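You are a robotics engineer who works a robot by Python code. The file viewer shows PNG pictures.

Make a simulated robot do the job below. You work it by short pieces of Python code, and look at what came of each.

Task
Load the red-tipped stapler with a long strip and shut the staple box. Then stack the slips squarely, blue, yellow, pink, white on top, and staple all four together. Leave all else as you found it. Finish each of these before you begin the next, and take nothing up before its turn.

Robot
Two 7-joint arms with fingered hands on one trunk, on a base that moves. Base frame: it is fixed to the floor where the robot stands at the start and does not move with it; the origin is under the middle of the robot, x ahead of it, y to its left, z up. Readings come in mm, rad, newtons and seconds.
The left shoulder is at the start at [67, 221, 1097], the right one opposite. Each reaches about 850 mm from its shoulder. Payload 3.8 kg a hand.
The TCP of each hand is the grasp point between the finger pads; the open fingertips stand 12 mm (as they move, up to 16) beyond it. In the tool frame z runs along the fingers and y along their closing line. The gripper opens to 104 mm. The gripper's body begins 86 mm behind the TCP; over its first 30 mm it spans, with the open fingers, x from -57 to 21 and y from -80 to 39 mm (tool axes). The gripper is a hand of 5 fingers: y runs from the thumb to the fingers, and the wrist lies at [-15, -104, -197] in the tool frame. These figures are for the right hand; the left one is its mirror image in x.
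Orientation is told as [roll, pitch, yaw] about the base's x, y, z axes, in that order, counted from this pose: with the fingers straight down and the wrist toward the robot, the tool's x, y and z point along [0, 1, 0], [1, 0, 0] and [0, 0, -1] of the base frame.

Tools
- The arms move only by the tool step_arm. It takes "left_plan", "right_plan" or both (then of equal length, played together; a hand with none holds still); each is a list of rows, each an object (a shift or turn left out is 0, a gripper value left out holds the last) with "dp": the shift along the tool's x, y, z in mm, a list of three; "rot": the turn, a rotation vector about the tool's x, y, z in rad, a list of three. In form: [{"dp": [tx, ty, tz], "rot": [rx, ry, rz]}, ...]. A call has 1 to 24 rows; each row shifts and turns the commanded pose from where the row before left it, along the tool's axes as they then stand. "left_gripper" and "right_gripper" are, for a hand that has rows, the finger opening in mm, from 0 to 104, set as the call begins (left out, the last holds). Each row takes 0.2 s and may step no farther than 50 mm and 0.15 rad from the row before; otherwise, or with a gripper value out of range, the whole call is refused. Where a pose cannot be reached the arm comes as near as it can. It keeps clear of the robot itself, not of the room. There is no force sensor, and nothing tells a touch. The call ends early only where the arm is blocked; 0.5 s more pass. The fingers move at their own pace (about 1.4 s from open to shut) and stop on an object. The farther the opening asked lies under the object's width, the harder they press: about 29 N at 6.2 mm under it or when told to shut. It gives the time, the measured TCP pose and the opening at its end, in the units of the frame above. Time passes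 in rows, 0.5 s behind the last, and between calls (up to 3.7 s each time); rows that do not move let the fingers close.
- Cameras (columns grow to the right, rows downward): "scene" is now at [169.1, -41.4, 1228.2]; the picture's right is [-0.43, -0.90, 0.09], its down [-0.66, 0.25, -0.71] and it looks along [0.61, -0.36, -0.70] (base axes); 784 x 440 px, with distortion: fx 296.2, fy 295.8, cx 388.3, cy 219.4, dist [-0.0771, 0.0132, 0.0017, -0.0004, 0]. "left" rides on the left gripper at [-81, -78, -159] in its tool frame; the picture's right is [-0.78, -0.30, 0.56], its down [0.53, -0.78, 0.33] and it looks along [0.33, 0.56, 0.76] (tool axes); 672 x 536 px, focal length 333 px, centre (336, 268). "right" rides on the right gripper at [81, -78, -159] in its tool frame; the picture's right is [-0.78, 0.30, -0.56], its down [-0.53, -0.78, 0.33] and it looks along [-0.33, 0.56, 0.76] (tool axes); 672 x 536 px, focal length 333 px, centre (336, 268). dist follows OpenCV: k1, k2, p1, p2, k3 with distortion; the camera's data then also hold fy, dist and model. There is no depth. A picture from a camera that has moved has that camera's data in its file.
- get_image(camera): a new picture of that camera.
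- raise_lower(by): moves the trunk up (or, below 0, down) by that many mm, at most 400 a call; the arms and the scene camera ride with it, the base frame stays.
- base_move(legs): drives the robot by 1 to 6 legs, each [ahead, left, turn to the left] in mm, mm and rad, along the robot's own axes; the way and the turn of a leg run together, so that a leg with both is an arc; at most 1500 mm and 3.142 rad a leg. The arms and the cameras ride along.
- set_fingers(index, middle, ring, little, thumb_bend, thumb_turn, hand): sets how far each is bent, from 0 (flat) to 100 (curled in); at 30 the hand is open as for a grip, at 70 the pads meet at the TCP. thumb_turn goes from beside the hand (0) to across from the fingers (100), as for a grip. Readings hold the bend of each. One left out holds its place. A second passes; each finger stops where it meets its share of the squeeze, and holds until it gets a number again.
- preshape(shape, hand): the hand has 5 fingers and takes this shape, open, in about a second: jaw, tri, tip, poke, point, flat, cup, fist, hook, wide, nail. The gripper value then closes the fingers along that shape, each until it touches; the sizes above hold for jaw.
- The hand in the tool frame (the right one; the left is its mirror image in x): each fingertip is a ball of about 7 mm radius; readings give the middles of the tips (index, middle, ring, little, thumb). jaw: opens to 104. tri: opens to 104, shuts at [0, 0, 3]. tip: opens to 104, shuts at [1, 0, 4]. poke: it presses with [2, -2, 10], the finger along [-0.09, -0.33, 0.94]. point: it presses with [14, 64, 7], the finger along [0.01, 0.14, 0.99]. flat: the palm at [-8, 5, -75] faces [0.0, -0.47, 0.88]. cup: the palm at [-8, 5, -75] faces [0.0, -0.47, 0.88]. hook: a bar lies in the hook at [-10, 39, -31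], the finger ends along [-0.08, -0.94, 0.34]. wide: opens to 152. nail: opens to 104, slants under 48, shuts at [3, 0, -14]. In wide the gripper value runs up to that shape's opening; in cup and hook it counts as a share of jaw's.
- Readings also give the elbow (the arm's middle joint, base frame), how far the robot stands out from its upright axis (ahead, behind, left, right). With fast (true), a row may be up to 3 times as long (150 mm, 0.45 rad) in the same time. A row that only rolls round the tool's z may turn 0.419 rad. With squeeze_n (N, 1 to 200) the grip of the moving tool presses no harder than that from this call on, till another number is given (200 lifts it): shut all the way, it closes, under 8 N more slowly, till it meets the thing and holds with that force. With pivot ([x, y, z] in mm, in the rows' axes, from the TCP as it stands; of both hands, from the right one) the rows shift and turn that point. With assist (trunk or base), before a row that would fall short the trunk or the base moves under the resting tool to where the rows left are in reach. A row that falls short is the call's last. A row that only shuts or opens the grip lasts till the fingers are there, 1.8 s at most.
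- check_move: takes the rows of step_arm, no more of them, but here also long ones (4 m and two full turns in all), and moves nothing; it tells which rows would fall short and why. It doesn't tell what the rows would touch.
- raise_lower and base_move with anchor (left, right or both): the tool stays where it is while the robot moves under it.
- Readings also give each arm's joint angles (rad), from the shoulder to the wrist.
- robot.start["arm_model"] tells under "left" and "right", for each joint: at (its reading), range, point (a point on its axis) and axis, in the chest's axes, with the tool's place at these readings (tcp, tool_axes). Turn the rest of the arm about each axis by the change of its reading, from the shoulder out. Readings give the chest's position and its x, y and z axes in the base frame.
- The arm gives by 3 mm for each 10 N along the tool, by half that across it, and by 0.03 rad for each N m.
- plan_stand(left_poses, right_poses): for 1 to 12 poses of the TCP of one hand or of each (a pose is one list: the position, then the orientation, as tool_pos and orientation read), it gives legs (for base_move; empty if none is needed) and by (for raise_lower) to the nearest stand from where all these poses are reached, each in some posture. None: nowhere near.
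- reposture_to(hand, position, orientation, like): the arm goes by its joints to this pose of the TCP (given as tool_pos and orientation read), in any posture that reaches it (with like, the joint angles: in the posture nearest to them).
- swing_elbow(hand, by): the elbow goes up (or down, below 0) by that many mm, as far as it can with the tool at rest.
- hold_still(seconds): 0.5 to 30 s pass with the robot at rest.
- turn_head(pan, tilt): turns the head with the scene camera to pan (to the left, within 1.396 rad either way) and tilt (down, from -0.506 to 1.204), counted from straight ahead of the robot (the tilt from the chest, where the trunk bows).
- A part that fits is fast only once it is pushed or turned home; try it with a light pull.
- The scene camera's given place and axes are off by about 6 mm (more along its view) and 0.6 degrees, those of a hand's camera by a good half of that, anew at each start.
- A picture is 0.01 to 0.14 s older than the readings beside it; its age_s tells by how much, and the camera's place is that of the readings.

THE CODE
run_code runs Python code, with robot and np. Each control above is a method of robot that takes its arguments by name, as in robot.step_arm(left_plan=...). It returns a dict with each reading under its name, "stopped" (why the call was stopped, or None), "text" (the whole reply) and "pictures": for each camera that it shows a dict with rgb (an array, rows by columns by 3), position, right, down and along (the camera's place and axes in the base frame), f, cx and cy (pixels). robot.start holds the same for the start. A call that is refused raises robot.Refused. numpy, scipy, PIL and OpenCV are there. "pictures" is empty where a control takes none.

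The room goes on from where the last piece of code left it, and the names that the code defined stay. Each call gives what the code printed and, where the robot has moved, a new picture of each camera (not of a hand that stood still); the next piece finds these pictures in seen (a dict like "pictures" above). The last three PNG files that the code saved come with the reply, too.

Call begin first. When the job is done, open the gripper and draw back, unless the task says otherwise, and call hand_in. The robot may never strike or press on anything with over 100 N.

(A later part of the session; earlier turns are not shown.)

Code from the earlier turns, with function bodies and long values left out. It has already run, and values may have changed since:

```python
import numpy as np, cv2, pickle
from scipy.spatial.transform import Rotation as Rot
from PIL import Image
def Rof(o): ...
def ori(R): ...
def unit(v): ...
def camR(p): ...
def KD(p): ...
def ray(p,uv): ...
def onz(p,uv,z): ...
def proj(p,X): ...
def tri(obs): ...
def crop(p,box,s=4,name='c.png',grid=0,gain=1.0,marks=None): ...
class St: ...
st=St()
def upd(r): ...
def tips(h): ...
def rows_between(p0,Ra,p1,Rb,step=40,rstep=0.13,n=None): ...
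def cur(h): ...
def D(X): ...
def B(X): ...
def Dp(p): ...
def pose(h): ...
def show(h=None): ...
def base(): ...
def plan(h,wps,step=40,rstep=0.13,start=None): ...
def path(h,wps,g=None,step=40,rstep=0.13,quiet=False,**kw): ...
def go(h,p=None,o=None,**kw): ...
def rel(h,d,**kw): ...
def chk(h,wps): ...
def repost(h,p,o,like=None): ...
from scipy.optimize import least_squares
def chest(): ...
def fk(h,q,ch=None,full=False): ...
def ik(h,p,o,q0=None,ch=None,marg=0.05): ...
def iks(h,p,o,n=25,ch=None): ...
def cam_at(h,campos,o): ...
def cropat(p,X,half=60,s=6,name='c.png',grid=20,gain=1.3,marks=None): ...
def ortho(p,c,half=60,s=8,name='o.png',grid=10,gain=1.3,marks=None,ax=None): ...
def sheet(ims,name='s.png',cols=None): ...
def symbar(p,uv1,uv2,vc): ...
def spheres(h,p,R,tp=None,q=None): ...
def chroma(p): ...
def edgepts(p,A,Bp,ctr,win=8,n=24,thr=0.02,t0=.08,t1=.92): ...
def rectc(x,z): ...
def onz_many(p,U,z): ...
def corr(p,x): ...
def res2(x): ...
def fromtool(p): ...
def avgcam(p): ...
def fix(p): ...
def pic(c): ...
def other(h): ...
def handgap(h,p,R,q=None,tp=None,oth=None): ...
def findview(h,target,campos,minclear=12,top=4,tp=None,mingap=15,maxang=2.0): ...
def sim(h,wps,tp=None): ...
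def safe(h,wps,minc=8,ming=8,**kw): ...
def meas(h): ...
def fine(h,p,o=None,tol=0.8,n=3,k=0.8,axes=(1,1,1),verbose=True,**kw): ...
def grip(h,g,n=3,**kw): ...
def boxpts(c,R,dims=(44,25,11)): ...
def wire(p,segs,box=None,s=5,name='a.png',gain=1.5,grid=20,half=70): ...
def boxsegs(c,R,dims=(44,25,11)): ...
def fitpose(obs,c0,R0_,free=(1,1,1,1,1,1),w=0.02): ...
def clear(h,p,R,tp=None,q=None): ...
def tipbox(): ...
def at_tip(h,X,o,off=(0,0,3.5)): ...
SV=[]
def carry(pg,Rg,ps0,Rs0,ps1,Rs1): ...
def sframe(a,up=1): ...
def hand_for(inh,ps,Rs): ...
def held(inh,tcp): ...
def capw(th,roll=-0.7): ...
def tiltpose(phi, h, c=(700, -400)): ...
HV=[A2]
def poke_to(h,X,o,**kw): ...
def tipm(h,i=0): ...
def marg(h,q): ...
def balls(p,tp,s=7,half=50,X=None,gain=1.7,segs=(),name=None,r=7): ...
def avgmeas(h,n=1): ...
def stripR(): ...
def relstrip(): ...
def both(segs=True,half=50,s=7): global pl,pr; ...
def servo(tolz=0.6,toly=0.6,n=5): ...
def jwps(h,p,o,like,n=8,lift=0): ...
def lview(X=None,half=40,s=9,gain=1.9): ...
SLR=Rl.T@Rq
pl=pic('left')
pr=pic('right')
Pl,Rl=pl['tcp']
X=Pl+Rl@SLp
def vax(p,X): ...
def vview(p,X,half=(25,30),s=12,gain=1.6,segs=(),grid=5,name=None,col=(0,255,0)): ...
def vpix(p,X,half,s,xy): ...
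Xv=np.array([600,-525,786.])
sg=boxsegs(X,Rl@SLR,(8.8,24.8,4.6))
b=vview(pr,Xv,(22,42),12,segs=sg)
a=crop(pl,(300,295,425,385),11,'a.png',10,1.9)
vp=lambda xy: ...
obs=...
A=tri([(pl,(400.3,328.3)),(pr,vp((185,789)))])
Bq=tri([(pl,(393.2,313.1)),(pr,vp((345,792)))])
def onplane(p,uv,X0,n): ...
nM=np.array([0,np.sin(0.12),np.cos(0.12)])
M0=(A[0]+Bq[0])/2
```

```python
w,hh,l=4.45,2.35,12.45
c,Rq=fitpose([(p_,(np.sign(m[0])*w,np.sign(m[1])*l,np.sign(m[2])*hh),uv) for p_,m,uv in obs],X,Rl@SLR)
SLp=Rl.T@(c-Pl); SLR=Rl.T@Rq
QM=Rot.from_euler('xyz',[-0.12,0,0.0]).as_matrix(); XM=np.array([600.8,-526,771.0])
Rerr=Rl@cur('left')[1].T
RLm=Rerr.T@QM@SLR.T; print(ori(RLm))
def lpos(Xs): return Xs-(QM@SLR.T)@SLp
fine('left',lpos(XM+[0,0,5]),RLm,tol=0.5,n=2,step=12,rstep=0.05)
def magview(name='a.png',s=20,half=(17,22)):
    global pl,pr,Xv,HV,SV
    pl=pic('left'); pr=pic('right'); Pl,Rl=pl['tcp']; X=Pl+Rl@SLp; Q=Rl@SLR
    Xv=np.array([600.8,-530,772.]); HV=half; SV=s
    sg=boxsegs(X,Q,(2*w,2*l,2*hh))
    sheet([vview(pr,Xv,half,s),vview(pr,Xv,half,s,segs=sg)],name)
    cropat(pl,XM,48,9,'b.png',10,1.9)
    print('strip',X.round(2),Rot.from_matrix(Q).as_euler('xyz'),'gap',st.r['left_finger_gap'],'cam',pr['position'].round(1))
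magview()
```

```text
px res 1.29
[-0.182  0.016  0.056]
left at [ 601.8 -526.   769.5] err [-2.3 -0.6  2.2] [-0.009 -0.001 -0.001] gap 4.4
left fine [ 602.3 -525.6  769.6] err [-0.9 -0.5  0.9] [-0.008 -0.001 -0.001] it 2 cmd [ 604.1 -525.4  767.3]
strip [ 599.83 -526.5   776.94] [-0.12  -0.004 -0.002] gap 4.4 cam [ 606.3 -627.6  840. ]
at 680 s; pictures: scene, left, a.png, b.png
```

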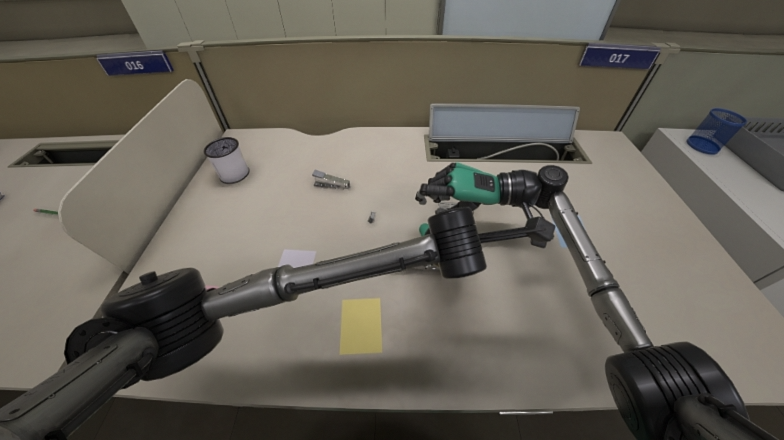

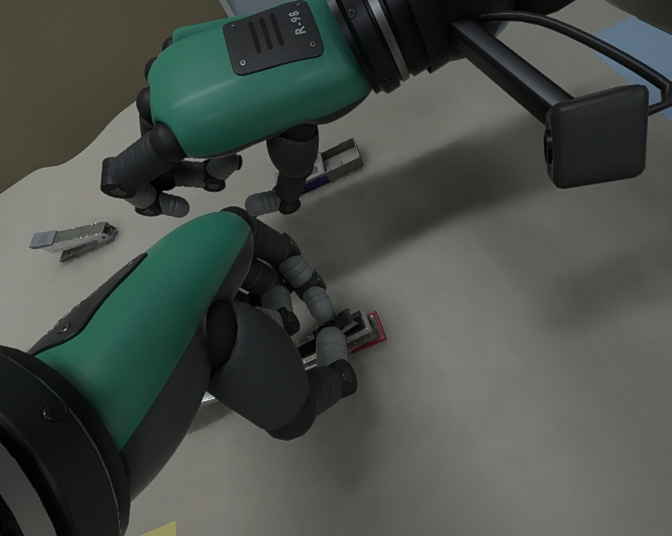

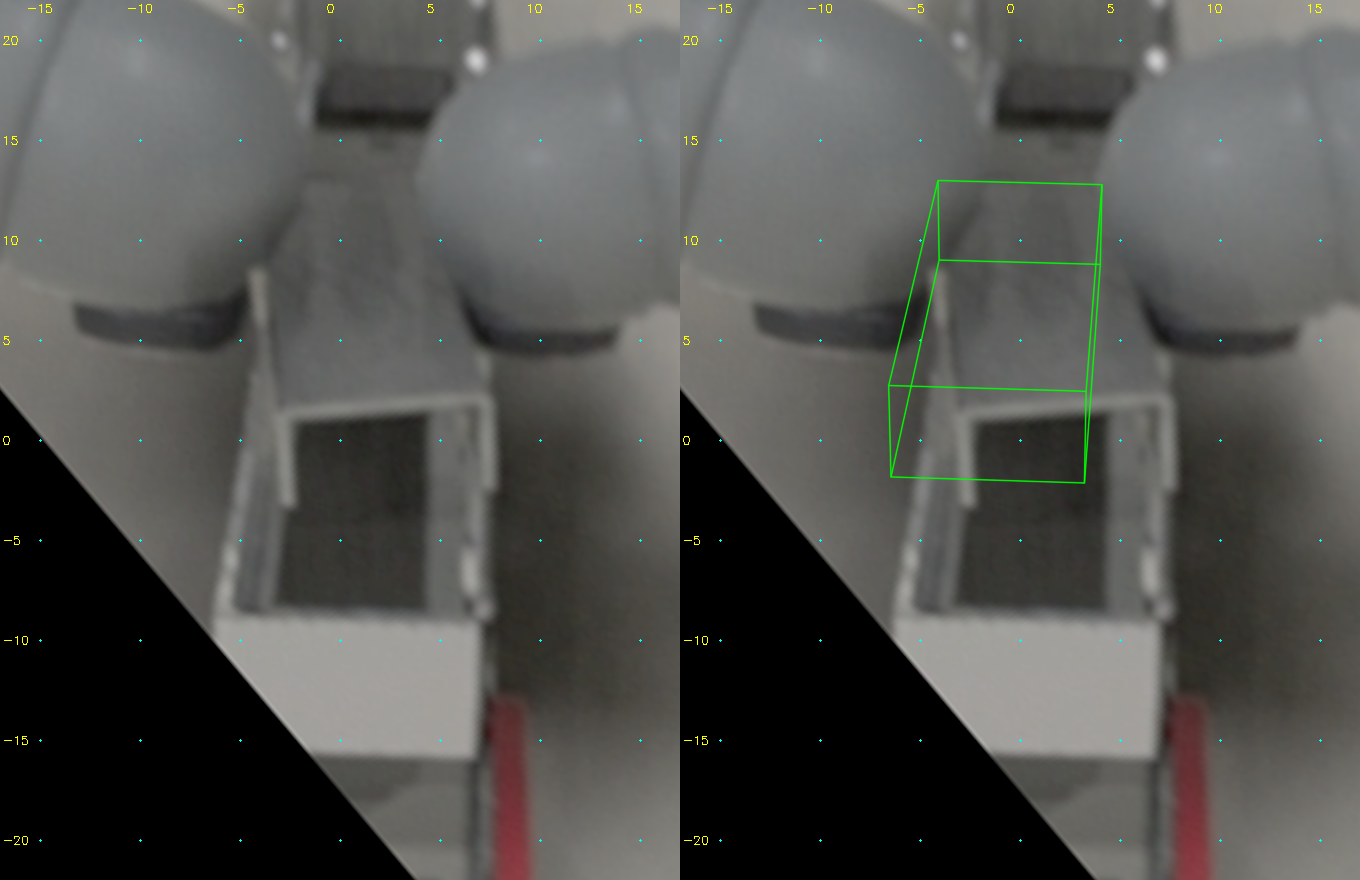

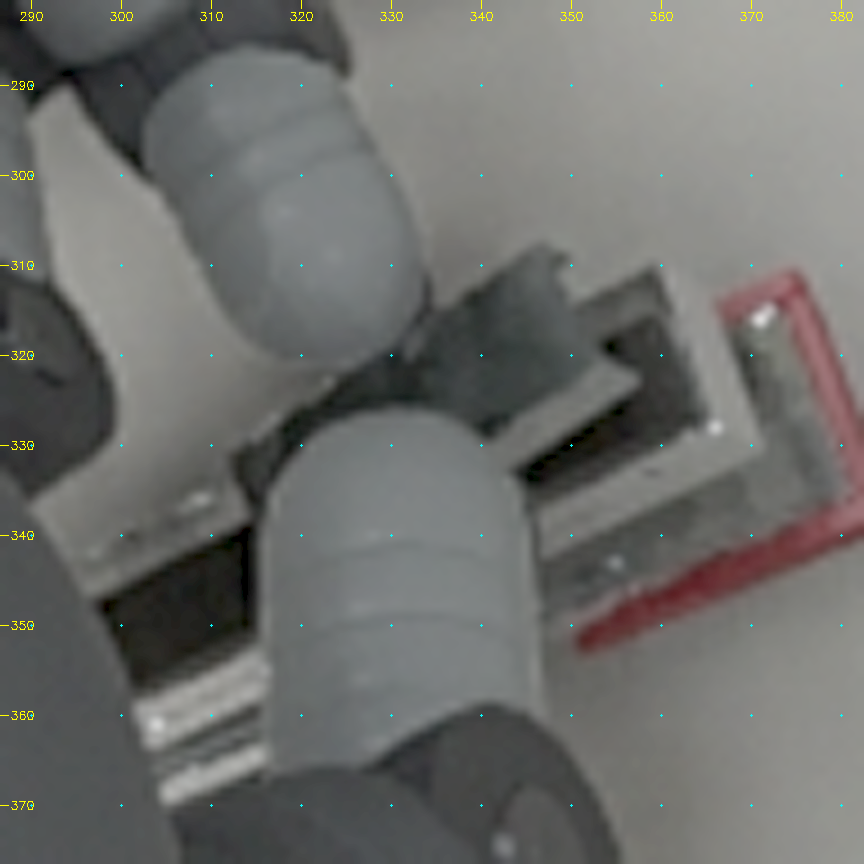

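```python
vp=lambda xy: vpix(pr,Xv,HV,SV,xy)
Pl,Rl=pl['tcp']; print(pl['ft']['left'][[0,4]])
obs=[(pl,(w,-l,hh),(346.8,307.3)),(pl,(w,-l,-hh),(350,309.3)),(pl,(-w,-l,hh),(353.5,320.3)),(pl,(-w,-l,-hh),(357.8,322.7)),(pl,(w,l,hh),(312,331.2)),
     (pr,(-w,-l,hh),vp((279,409))),(pr,(w,-l,hh),vp((492,393))),(pr,(-w,-l,-hh),vp((282,506))),(pr,(w,-l,-hh),vp((497,490)))]
c,Rq=fitpose(obs,Pl+Rl@SLp,Rl@SLR); print(c.round(1),Rot.from_matrix(Rq).as_euler('xyz'),(Rl.T@(c-Pl)).round(1))
sg=boxsegs(c,Rq,(2*w,2*l,2*hh))
A=tri([(pl,(364.8,328.2)),(pr,vp((213,620)))]); Bq=tri([(pl,(359.5,310)),(pr,vp((480,621)))]); print(A,Bq)
sheet([vview(pr,Xv,HV,SV,segs=sg),wire(pl,sg,s=9,name=None,half=42,gain=1.9)],'a.png')
```

```text
[[ -4.1   8.3 -14.2]
 [ -3.8 -12.8 -15.7]]
px res 2.46
[ 601.3 -527.3  775.7] [-0.182 -0.033  0.171] [-2.7 -1.2 -5.7]
(array([ 595.32 , -542.378,  769.99 ]), [0.3, 0.3]) (array([ 607.167, -542.678,  770.325]), [0.9, 0.9])
at 680 s; pictures: a.png
```

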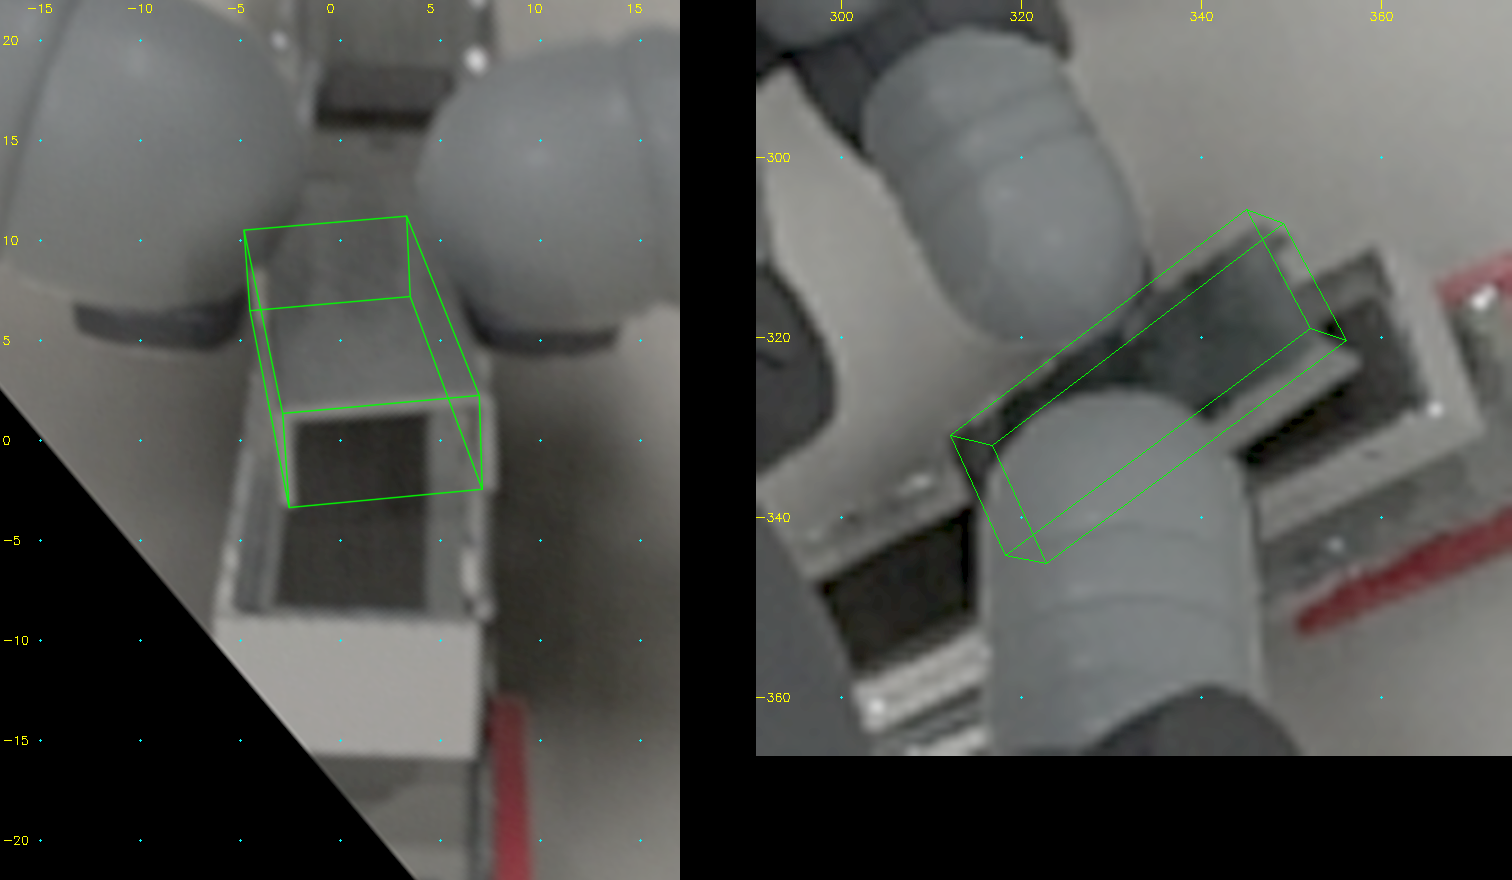

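```python
def jointfit(L,Rr,magL,magR,c0,Q0,rear=None,verbose=True):
    """L,Rr: lists of (signs,uv) in left / right picture; mag: front top corners (-u,+u)"""
    def f(x):
        c=c0+x[:3]; Q=Rot.from_rotvec(x[3:6]/50).as_matrix()@Q0; d=np.array([4.6+x[6],12.45,2.35]); off=x[7:10]
        m=np.array([600.8,-543.3,770.6])+x[10:13]; mw=np.array([6.0+x[13],0,0])
        r=[proj(pl,c+Q@(d*s)+off)[0]-uv for s,uv in L]+[(proj(pr,c+Q@(d*s))[0]-uv)*0.8 for s,uv in Rr]
        r+=[proj(pl,m+k*mw+off)[0]-uv for k,uv in zip((-1,1),magL)]+[(proj(pr,m+k*mw)[0]-uv)*0.8 for k,uv in zip((-1,1),magR)]
        r=np.concatenate(r)
        if rear is not None:
            a,b=proj(pr,[c+Q@(d*[-1,1,1]),c+Q@(d*[1,1,1])]); t=unit(b-a); r=np.r_[r,0.6*(np.array(rear)-a)@[-t[1],t[0]]]
        return np.r_[r,0.01*x[:6],1.0*x[6],0.5*off,0.3*x[10:13],x[13]]
    s=least_squares(f,np.zeros(14)); x=s.x
    c=c0+x[:3]; Q=Rot.from_rotvec(x[3:6]/50).as_matrix()@Q0; m=np.array([600.8,-543.3,770.6])+x[10:13]
    if verbose: print('res',np.abs(s.fun[:-14]).max().round(2),'strip',c.round(2),Rot.from_matrix(Q).as_euler('xyz'),'w',round(2*(4.6+x[6]),2),'off',x[7:10].round(1),'mag',m.round(2),round(12+2*x[13],2))
    return c,Q,m,x[7:10]
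L=[((1,-1,1),(346.8,307.3)),((1,-1,-1),(350,309.3)),((-1,-1,1),(353.5,320.3)),((-1,-1,-1),(357.8,322.7)),((1,1,1),(312,331.2))]
Rr=[((-1,-1,1),vp((279,409))),((1,-1,1),vp((492,393))),((-1,-1,-1),vp((282,506))),((1,-1,-1),vp((497,490)))]
c,Rq,m,off=jointfit(L,Rr,[(364.8,328.2),(359.5,310)],[vp((213,620)),vp((480,621))],c,Rq,vp((330,180)))
w=4.65
sheet([vview(pr,Xv,HV,SV,segs=boxsegs(c,Rq,(2*w,2*l,2*hh))),wire(pl,boxsegs(c+off,Rq,(2*w,2*l,2*hh)),s=9,name=None,half=42,gain=1.9)],'a.png')
```

```text
res 0.7 strip [ 601.4  -528.34  777.69] [-0.097 -0.007  0.173] w 9.55 off [-1.3  0.8 -1.4] mag [ 601.85 -543.62  771.5 ] 12.12
at 680 s; pictures: a.png
```

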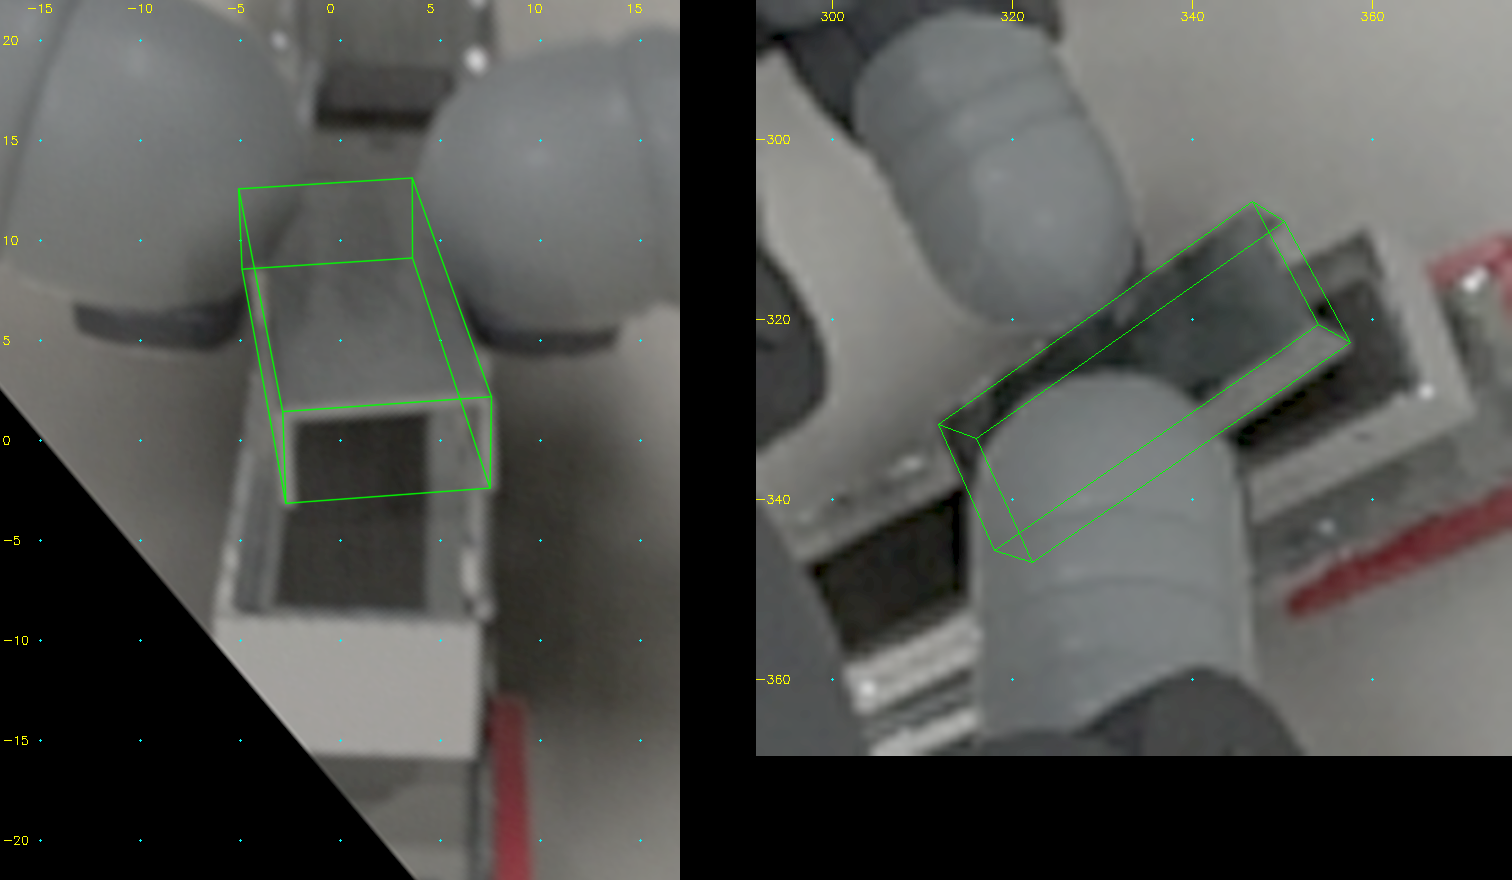

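```python
SLp=Rl.T@(c+off-Pl); SLR=Rl.T@Rq; OFFX=off.copy()
def turn_about(h,X,dR,d,**kw):
    p,R=cur(h); return go(h,X+dR@(p-X)+np.array(d,float),dR@R,**kw)
dR=QM@Rq.T
turn_about('left',c+off,dR,[0.4,0.5,-2.5],rstep=0.03,step=2)
def magview(name='a.png',s=20,half=(17,22)):
    global pl,pr,Xv,HV,SV
    pl=pic('left'); pr=pic('right'); Pl,Rl=pl['tcp']; X=Pl+Rl@SLp; Q=Rl@SLR
    Xv=np.array([600.8,-530,772.]); HV=half; SV=s
    sg=boxsegs(X-OFFX,Q,(2*w,2*l,2*hh))
    sheet([vview(pr,Xv,half,s),vview(pr,Xv,half,s,segs=sg)],name)
    crop(pl,(290,290,390,375),11,'b.png',10,1.9)
    print('strip',(X-OFFX).round(2),Rot.from_matrix(Q).as_euler('xyz'),'gap',st.r['left_finger_gap'],pl['ft']['left'][[0,4]].ravel(),'cam',pr['position'].round(1))
magview()
```

```text
left at [ 603.7 -526.   767.2] err [-1.1 -0.2  2.5] [-0.011 -0.005 -0.001] gap 3.8
strip [ 602.97 -528.87  776.1 ] [-0.123 -0.005 -0.001] gap 3.8 [ -4.1   8.3 -14.2  -1.9 -11.9 -14.1] cam [ 606.3 -627.4  840. ]
at 682 s; pictures: scene, left, a.png, b.png
```

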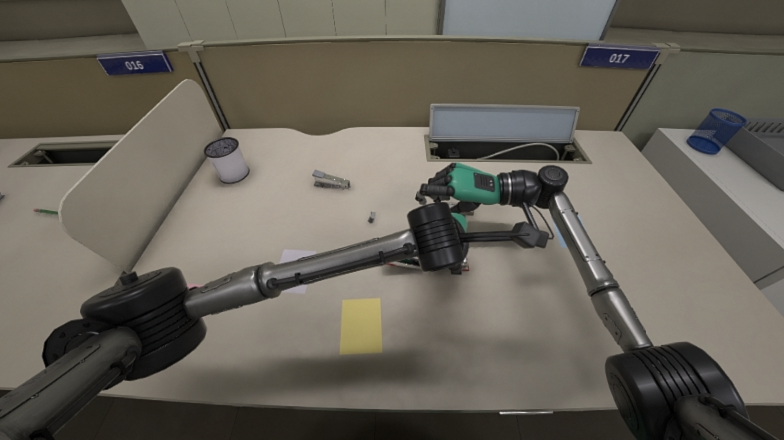

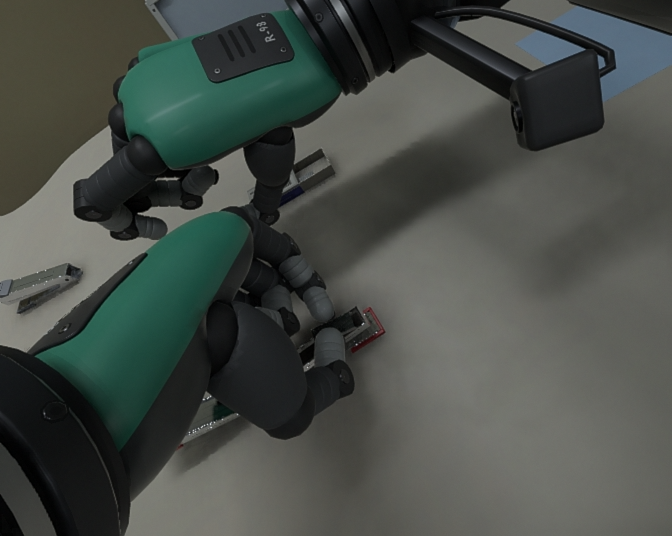

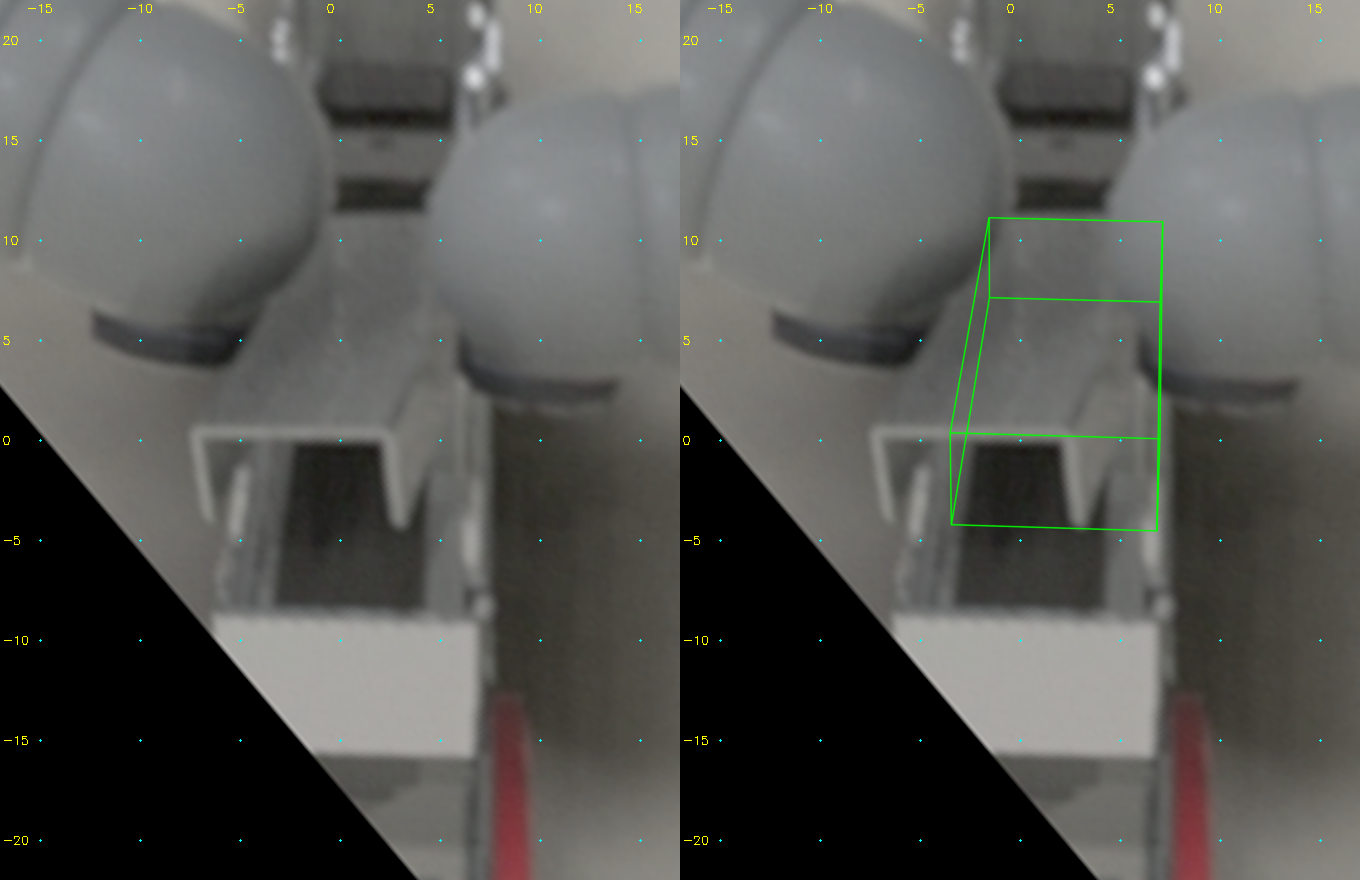

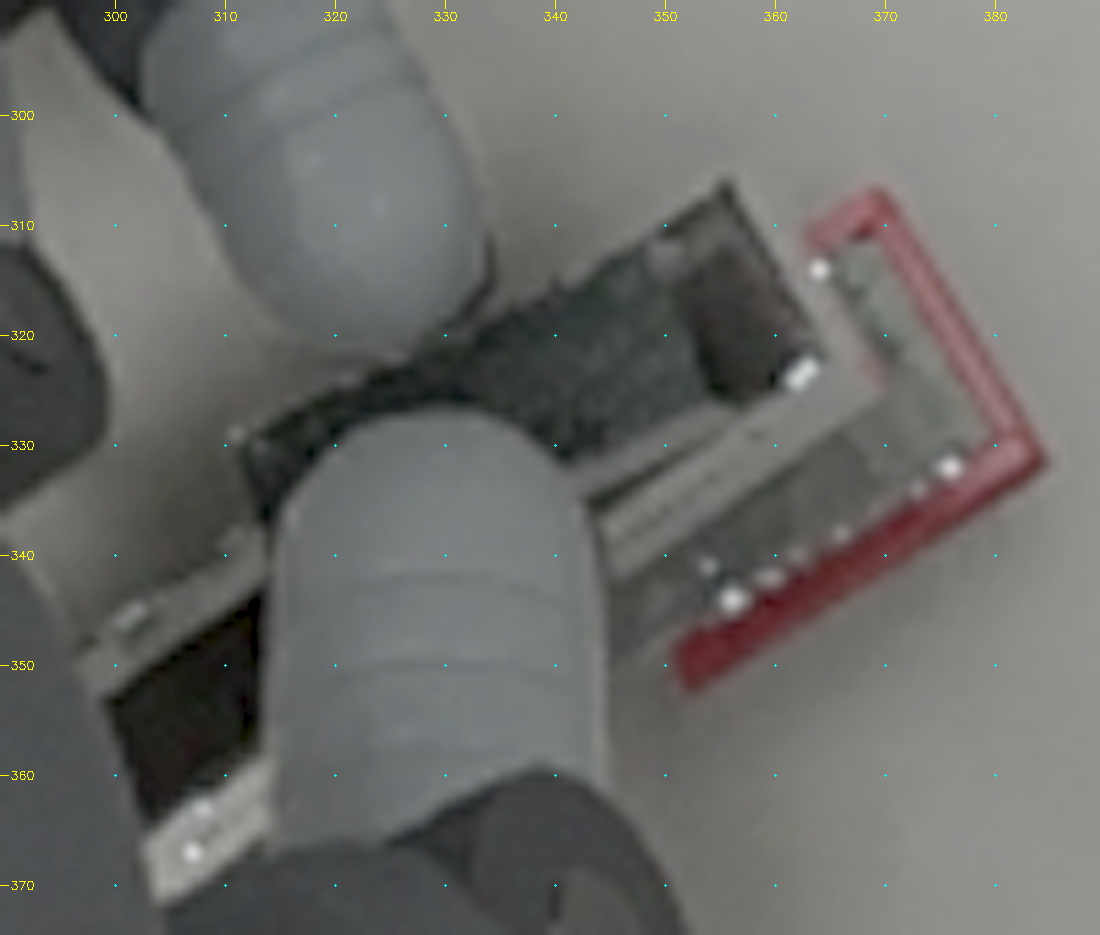

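```python
Pl,Rl=pl['tcp']
L=[((1,-1,1),(348.3,311.7)),((-1,-1,1),(353.6,326.0)),((1,1,1),(311,330))]
Rr=[((-1,-1,1),vp((191,428))),((1,-1,1),vp((390,428))),((-1,-1,-1),vp((208,522))),((1,-1,-1),vp((407,528)))]
c,Rq,m,off=jointfit(L,Rr,[(364.3,321.7),(355.5,305.3)],[vp((213,620)),vp((480,621))],c,Rl@SLR,vp((380,210)))
sheet([vview(pr,Xv,HV,SV,segs=boxsegs(c,Rq,(2*w,2*l,2*hh))),wire(pl,boxsegs(c+off,Rq,(2*w,2*l,2*hh)),s=9,name=None,half=40,gain=1.9)],'a.png')
print(c-m, 'leg ends over wall', c[2]-2.35-(m[2]-0.12*(c[1]-m[1])))
```

```text
res 1.11 strip [ 601.23 -527.69  775.58] [-0.101 -0.127 -0.133] w 9.21 off [ 0.   0.5 -1. ] mag [ 601.92 -544.58  772.31] 12.01
[-0.691 16.892  3.269] leg ends over wall 2.9457221951147403
at 682 s; pictures: a.png
```

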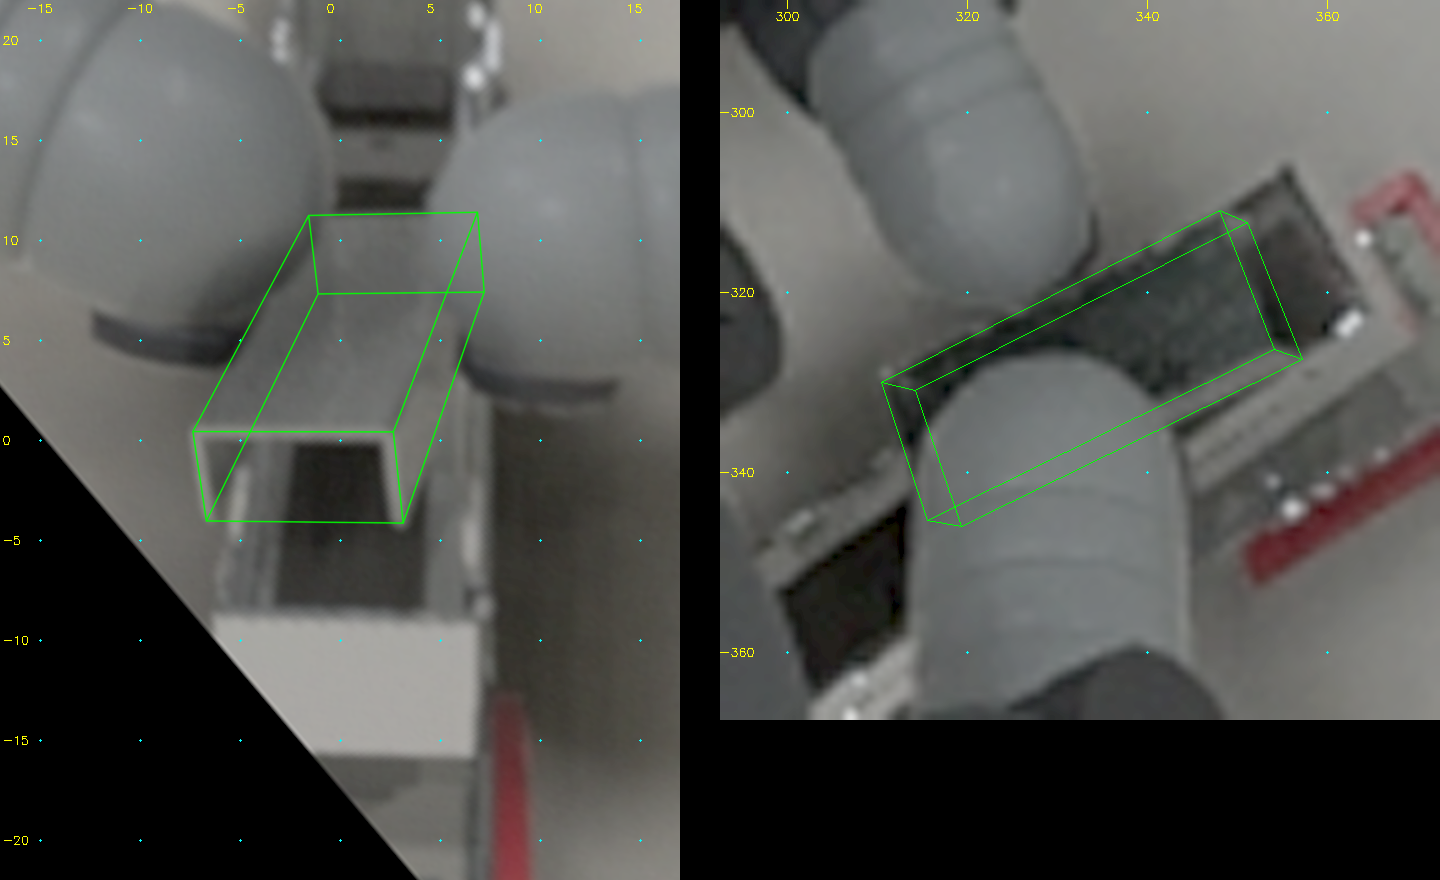

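```python
SLp=Rl.T@(c+off-Pl); SLR=Rl.T@Rq; OFFX=off.copy()
dR=Rot.from_rotvec([-0.015,0.0,0.13]).as_matrix()
turn_about('left',c+off,dR,[0.2,0,-3.3],rstep=0.05,step=2)
magview()
```

```text
left at [ 602.6 -526.5  762.8] err [-2.2 -1.   1.4] [-0.014 -0.    -0.005] gap 4.8
strip [ 599.89 -527.33  771.3 ] [-0.12  -0.122 -0.004] gap 4.8 [ -3.8   8.7 -12.8  -2.1 -12.5 -15.2] cam [ 606.2 -627.5  840. ]
at 683 s; pictures: scene, left, a.png, b.png
```

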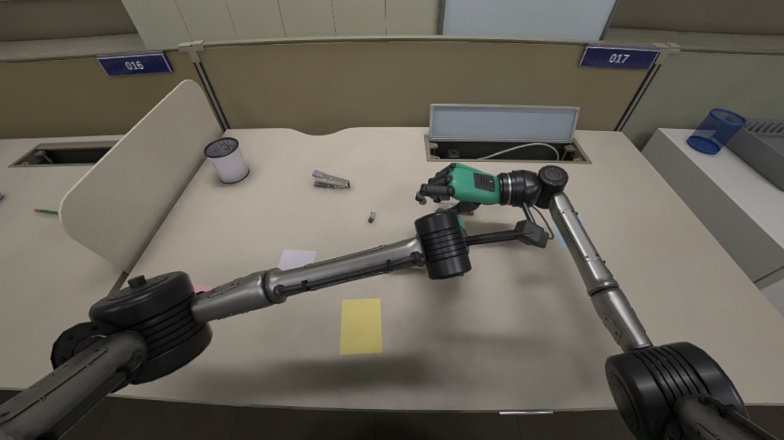

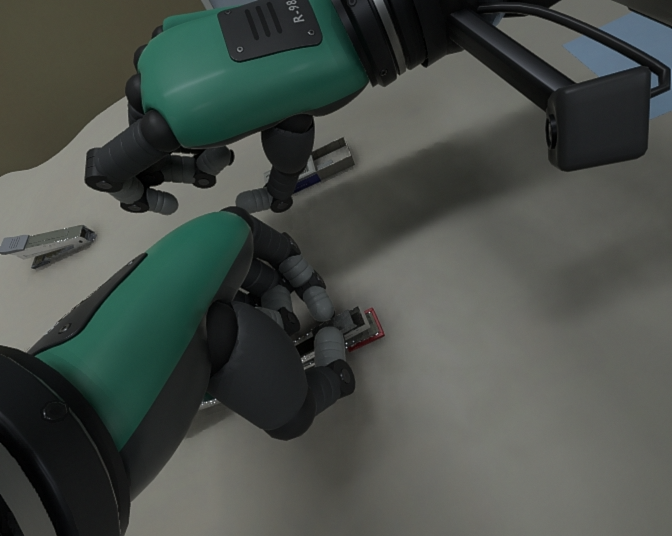

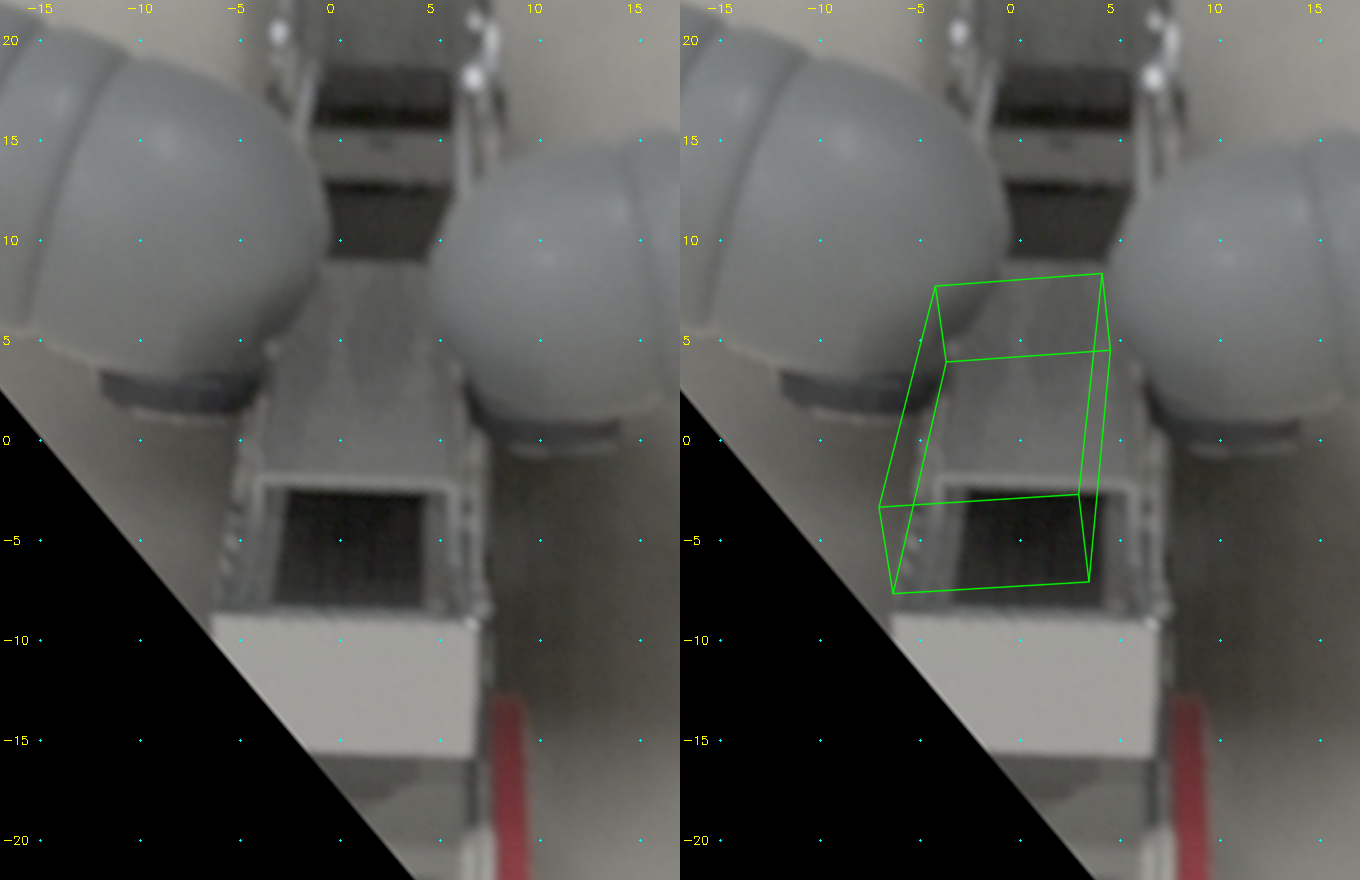

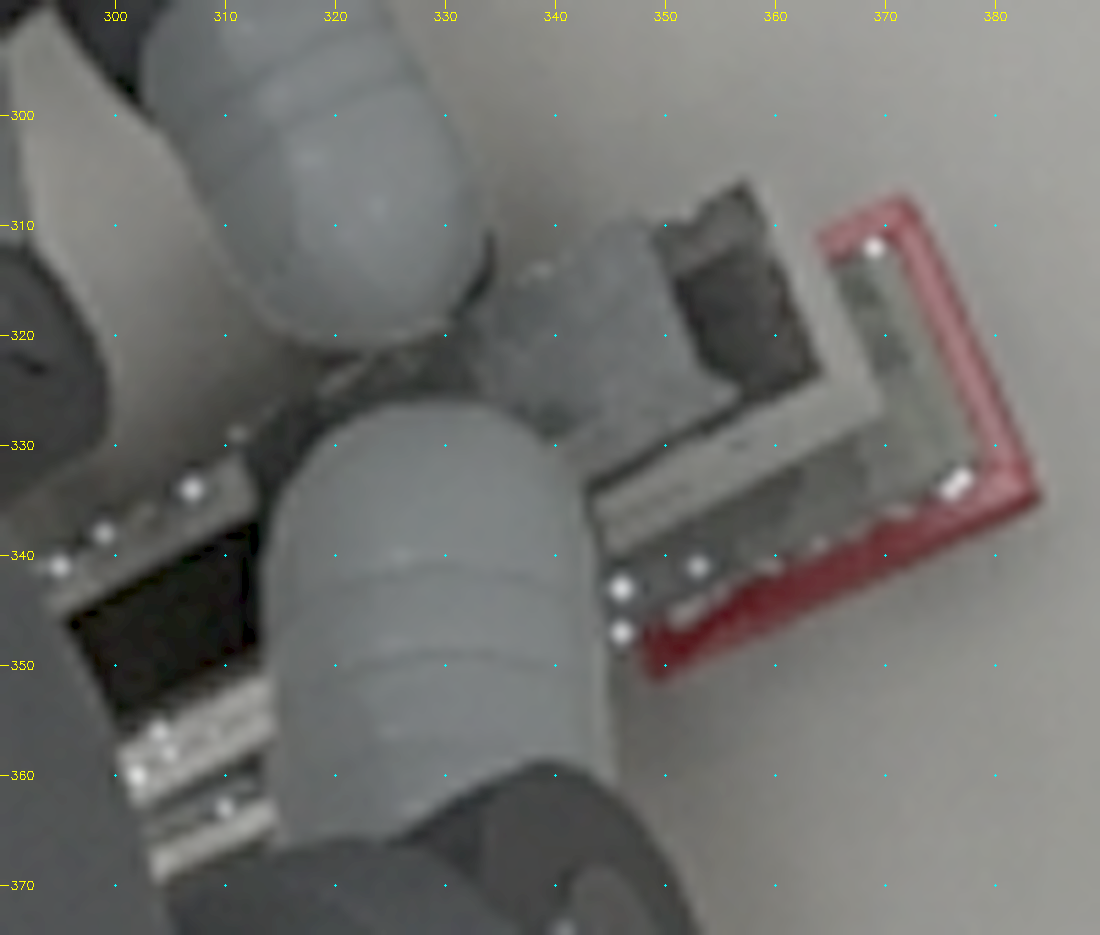

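```python
rel('left',[0,0,-1.5],step=1)
magview()
```

```text
left at [ 602.9 -526.4  762.3] err [-1.9 -0.9  2.4] [-0.014 -0.    -0.005] gap 4.8
strip [ 600.12 -527.23  770.82] [-0.12  -0.122 -0.004] gap 4.8 [ -3.8   8.7 -12.8  -2.1 -12.5 -15.2] cam [ 606.2 -627.5  839.9]
at 683 s; pictures: scene, a.png, b.png
```

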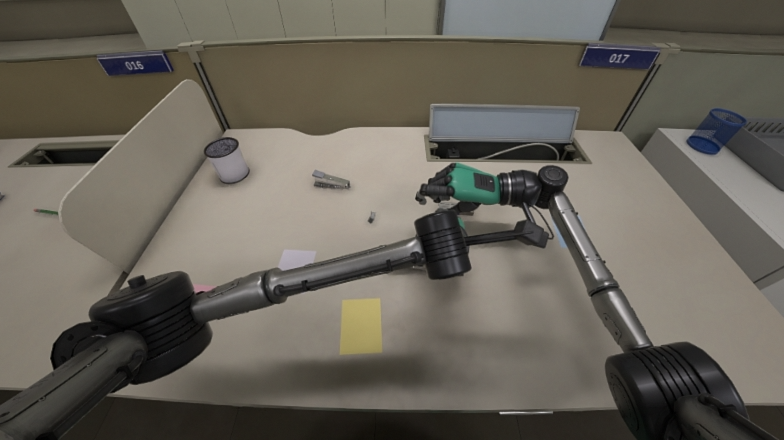

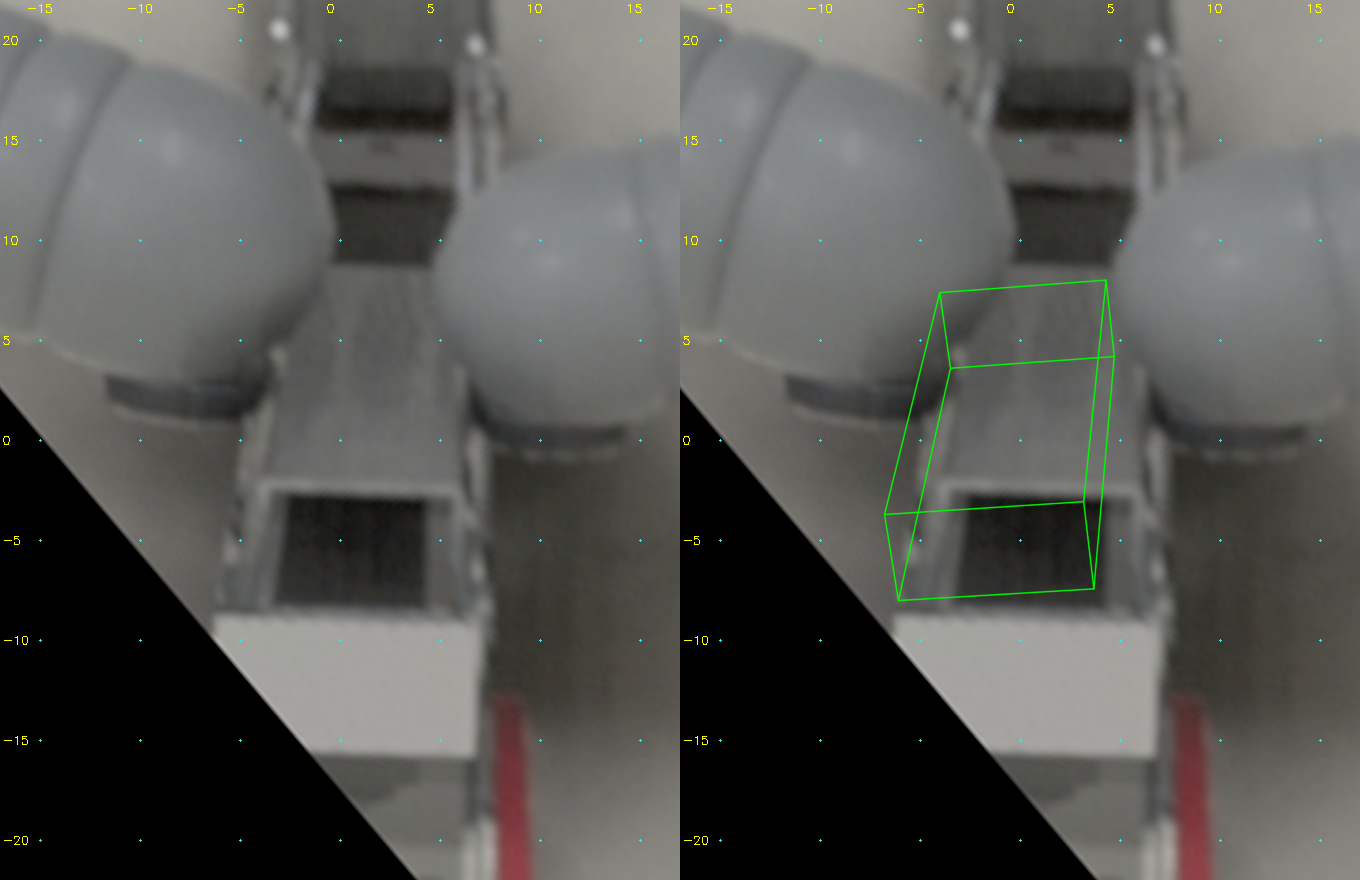

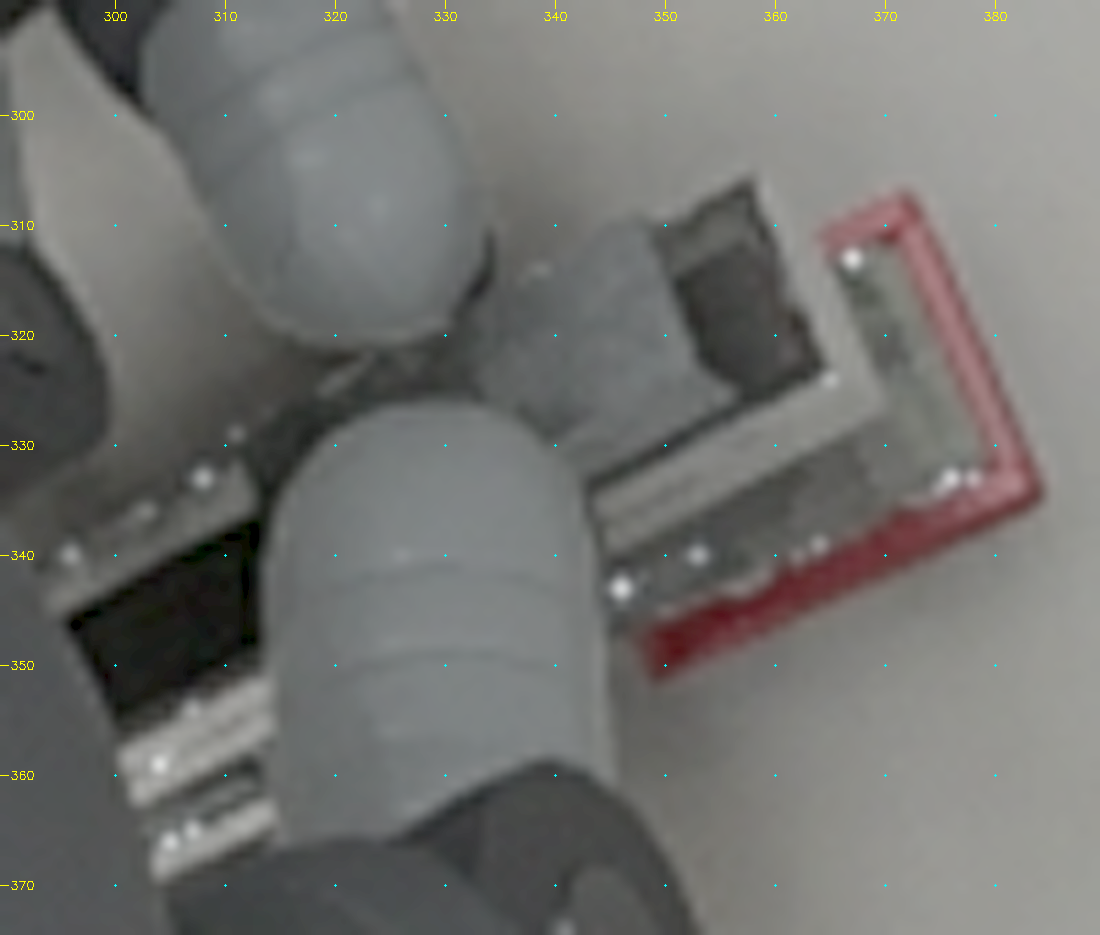

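```python
rel('left',[-0.8,0,-0.7],step=1)
magview()
```

```text
left at [ 602.1 -524.8  762. ] err [-1.9  0.7  2.8] [-0.014 -0.    -0.005] gap 4.8
strip [ 599.37 -526.33  769.85] [-0.12  -0.123 -0.004] gap 4.8 [ -3.8   8.7 -12.8  -2.1 -12.5 -15.2] cam [ 606.1 -627.5  839.8]
at 684 s; pictures: scene, a.png, b.png
```

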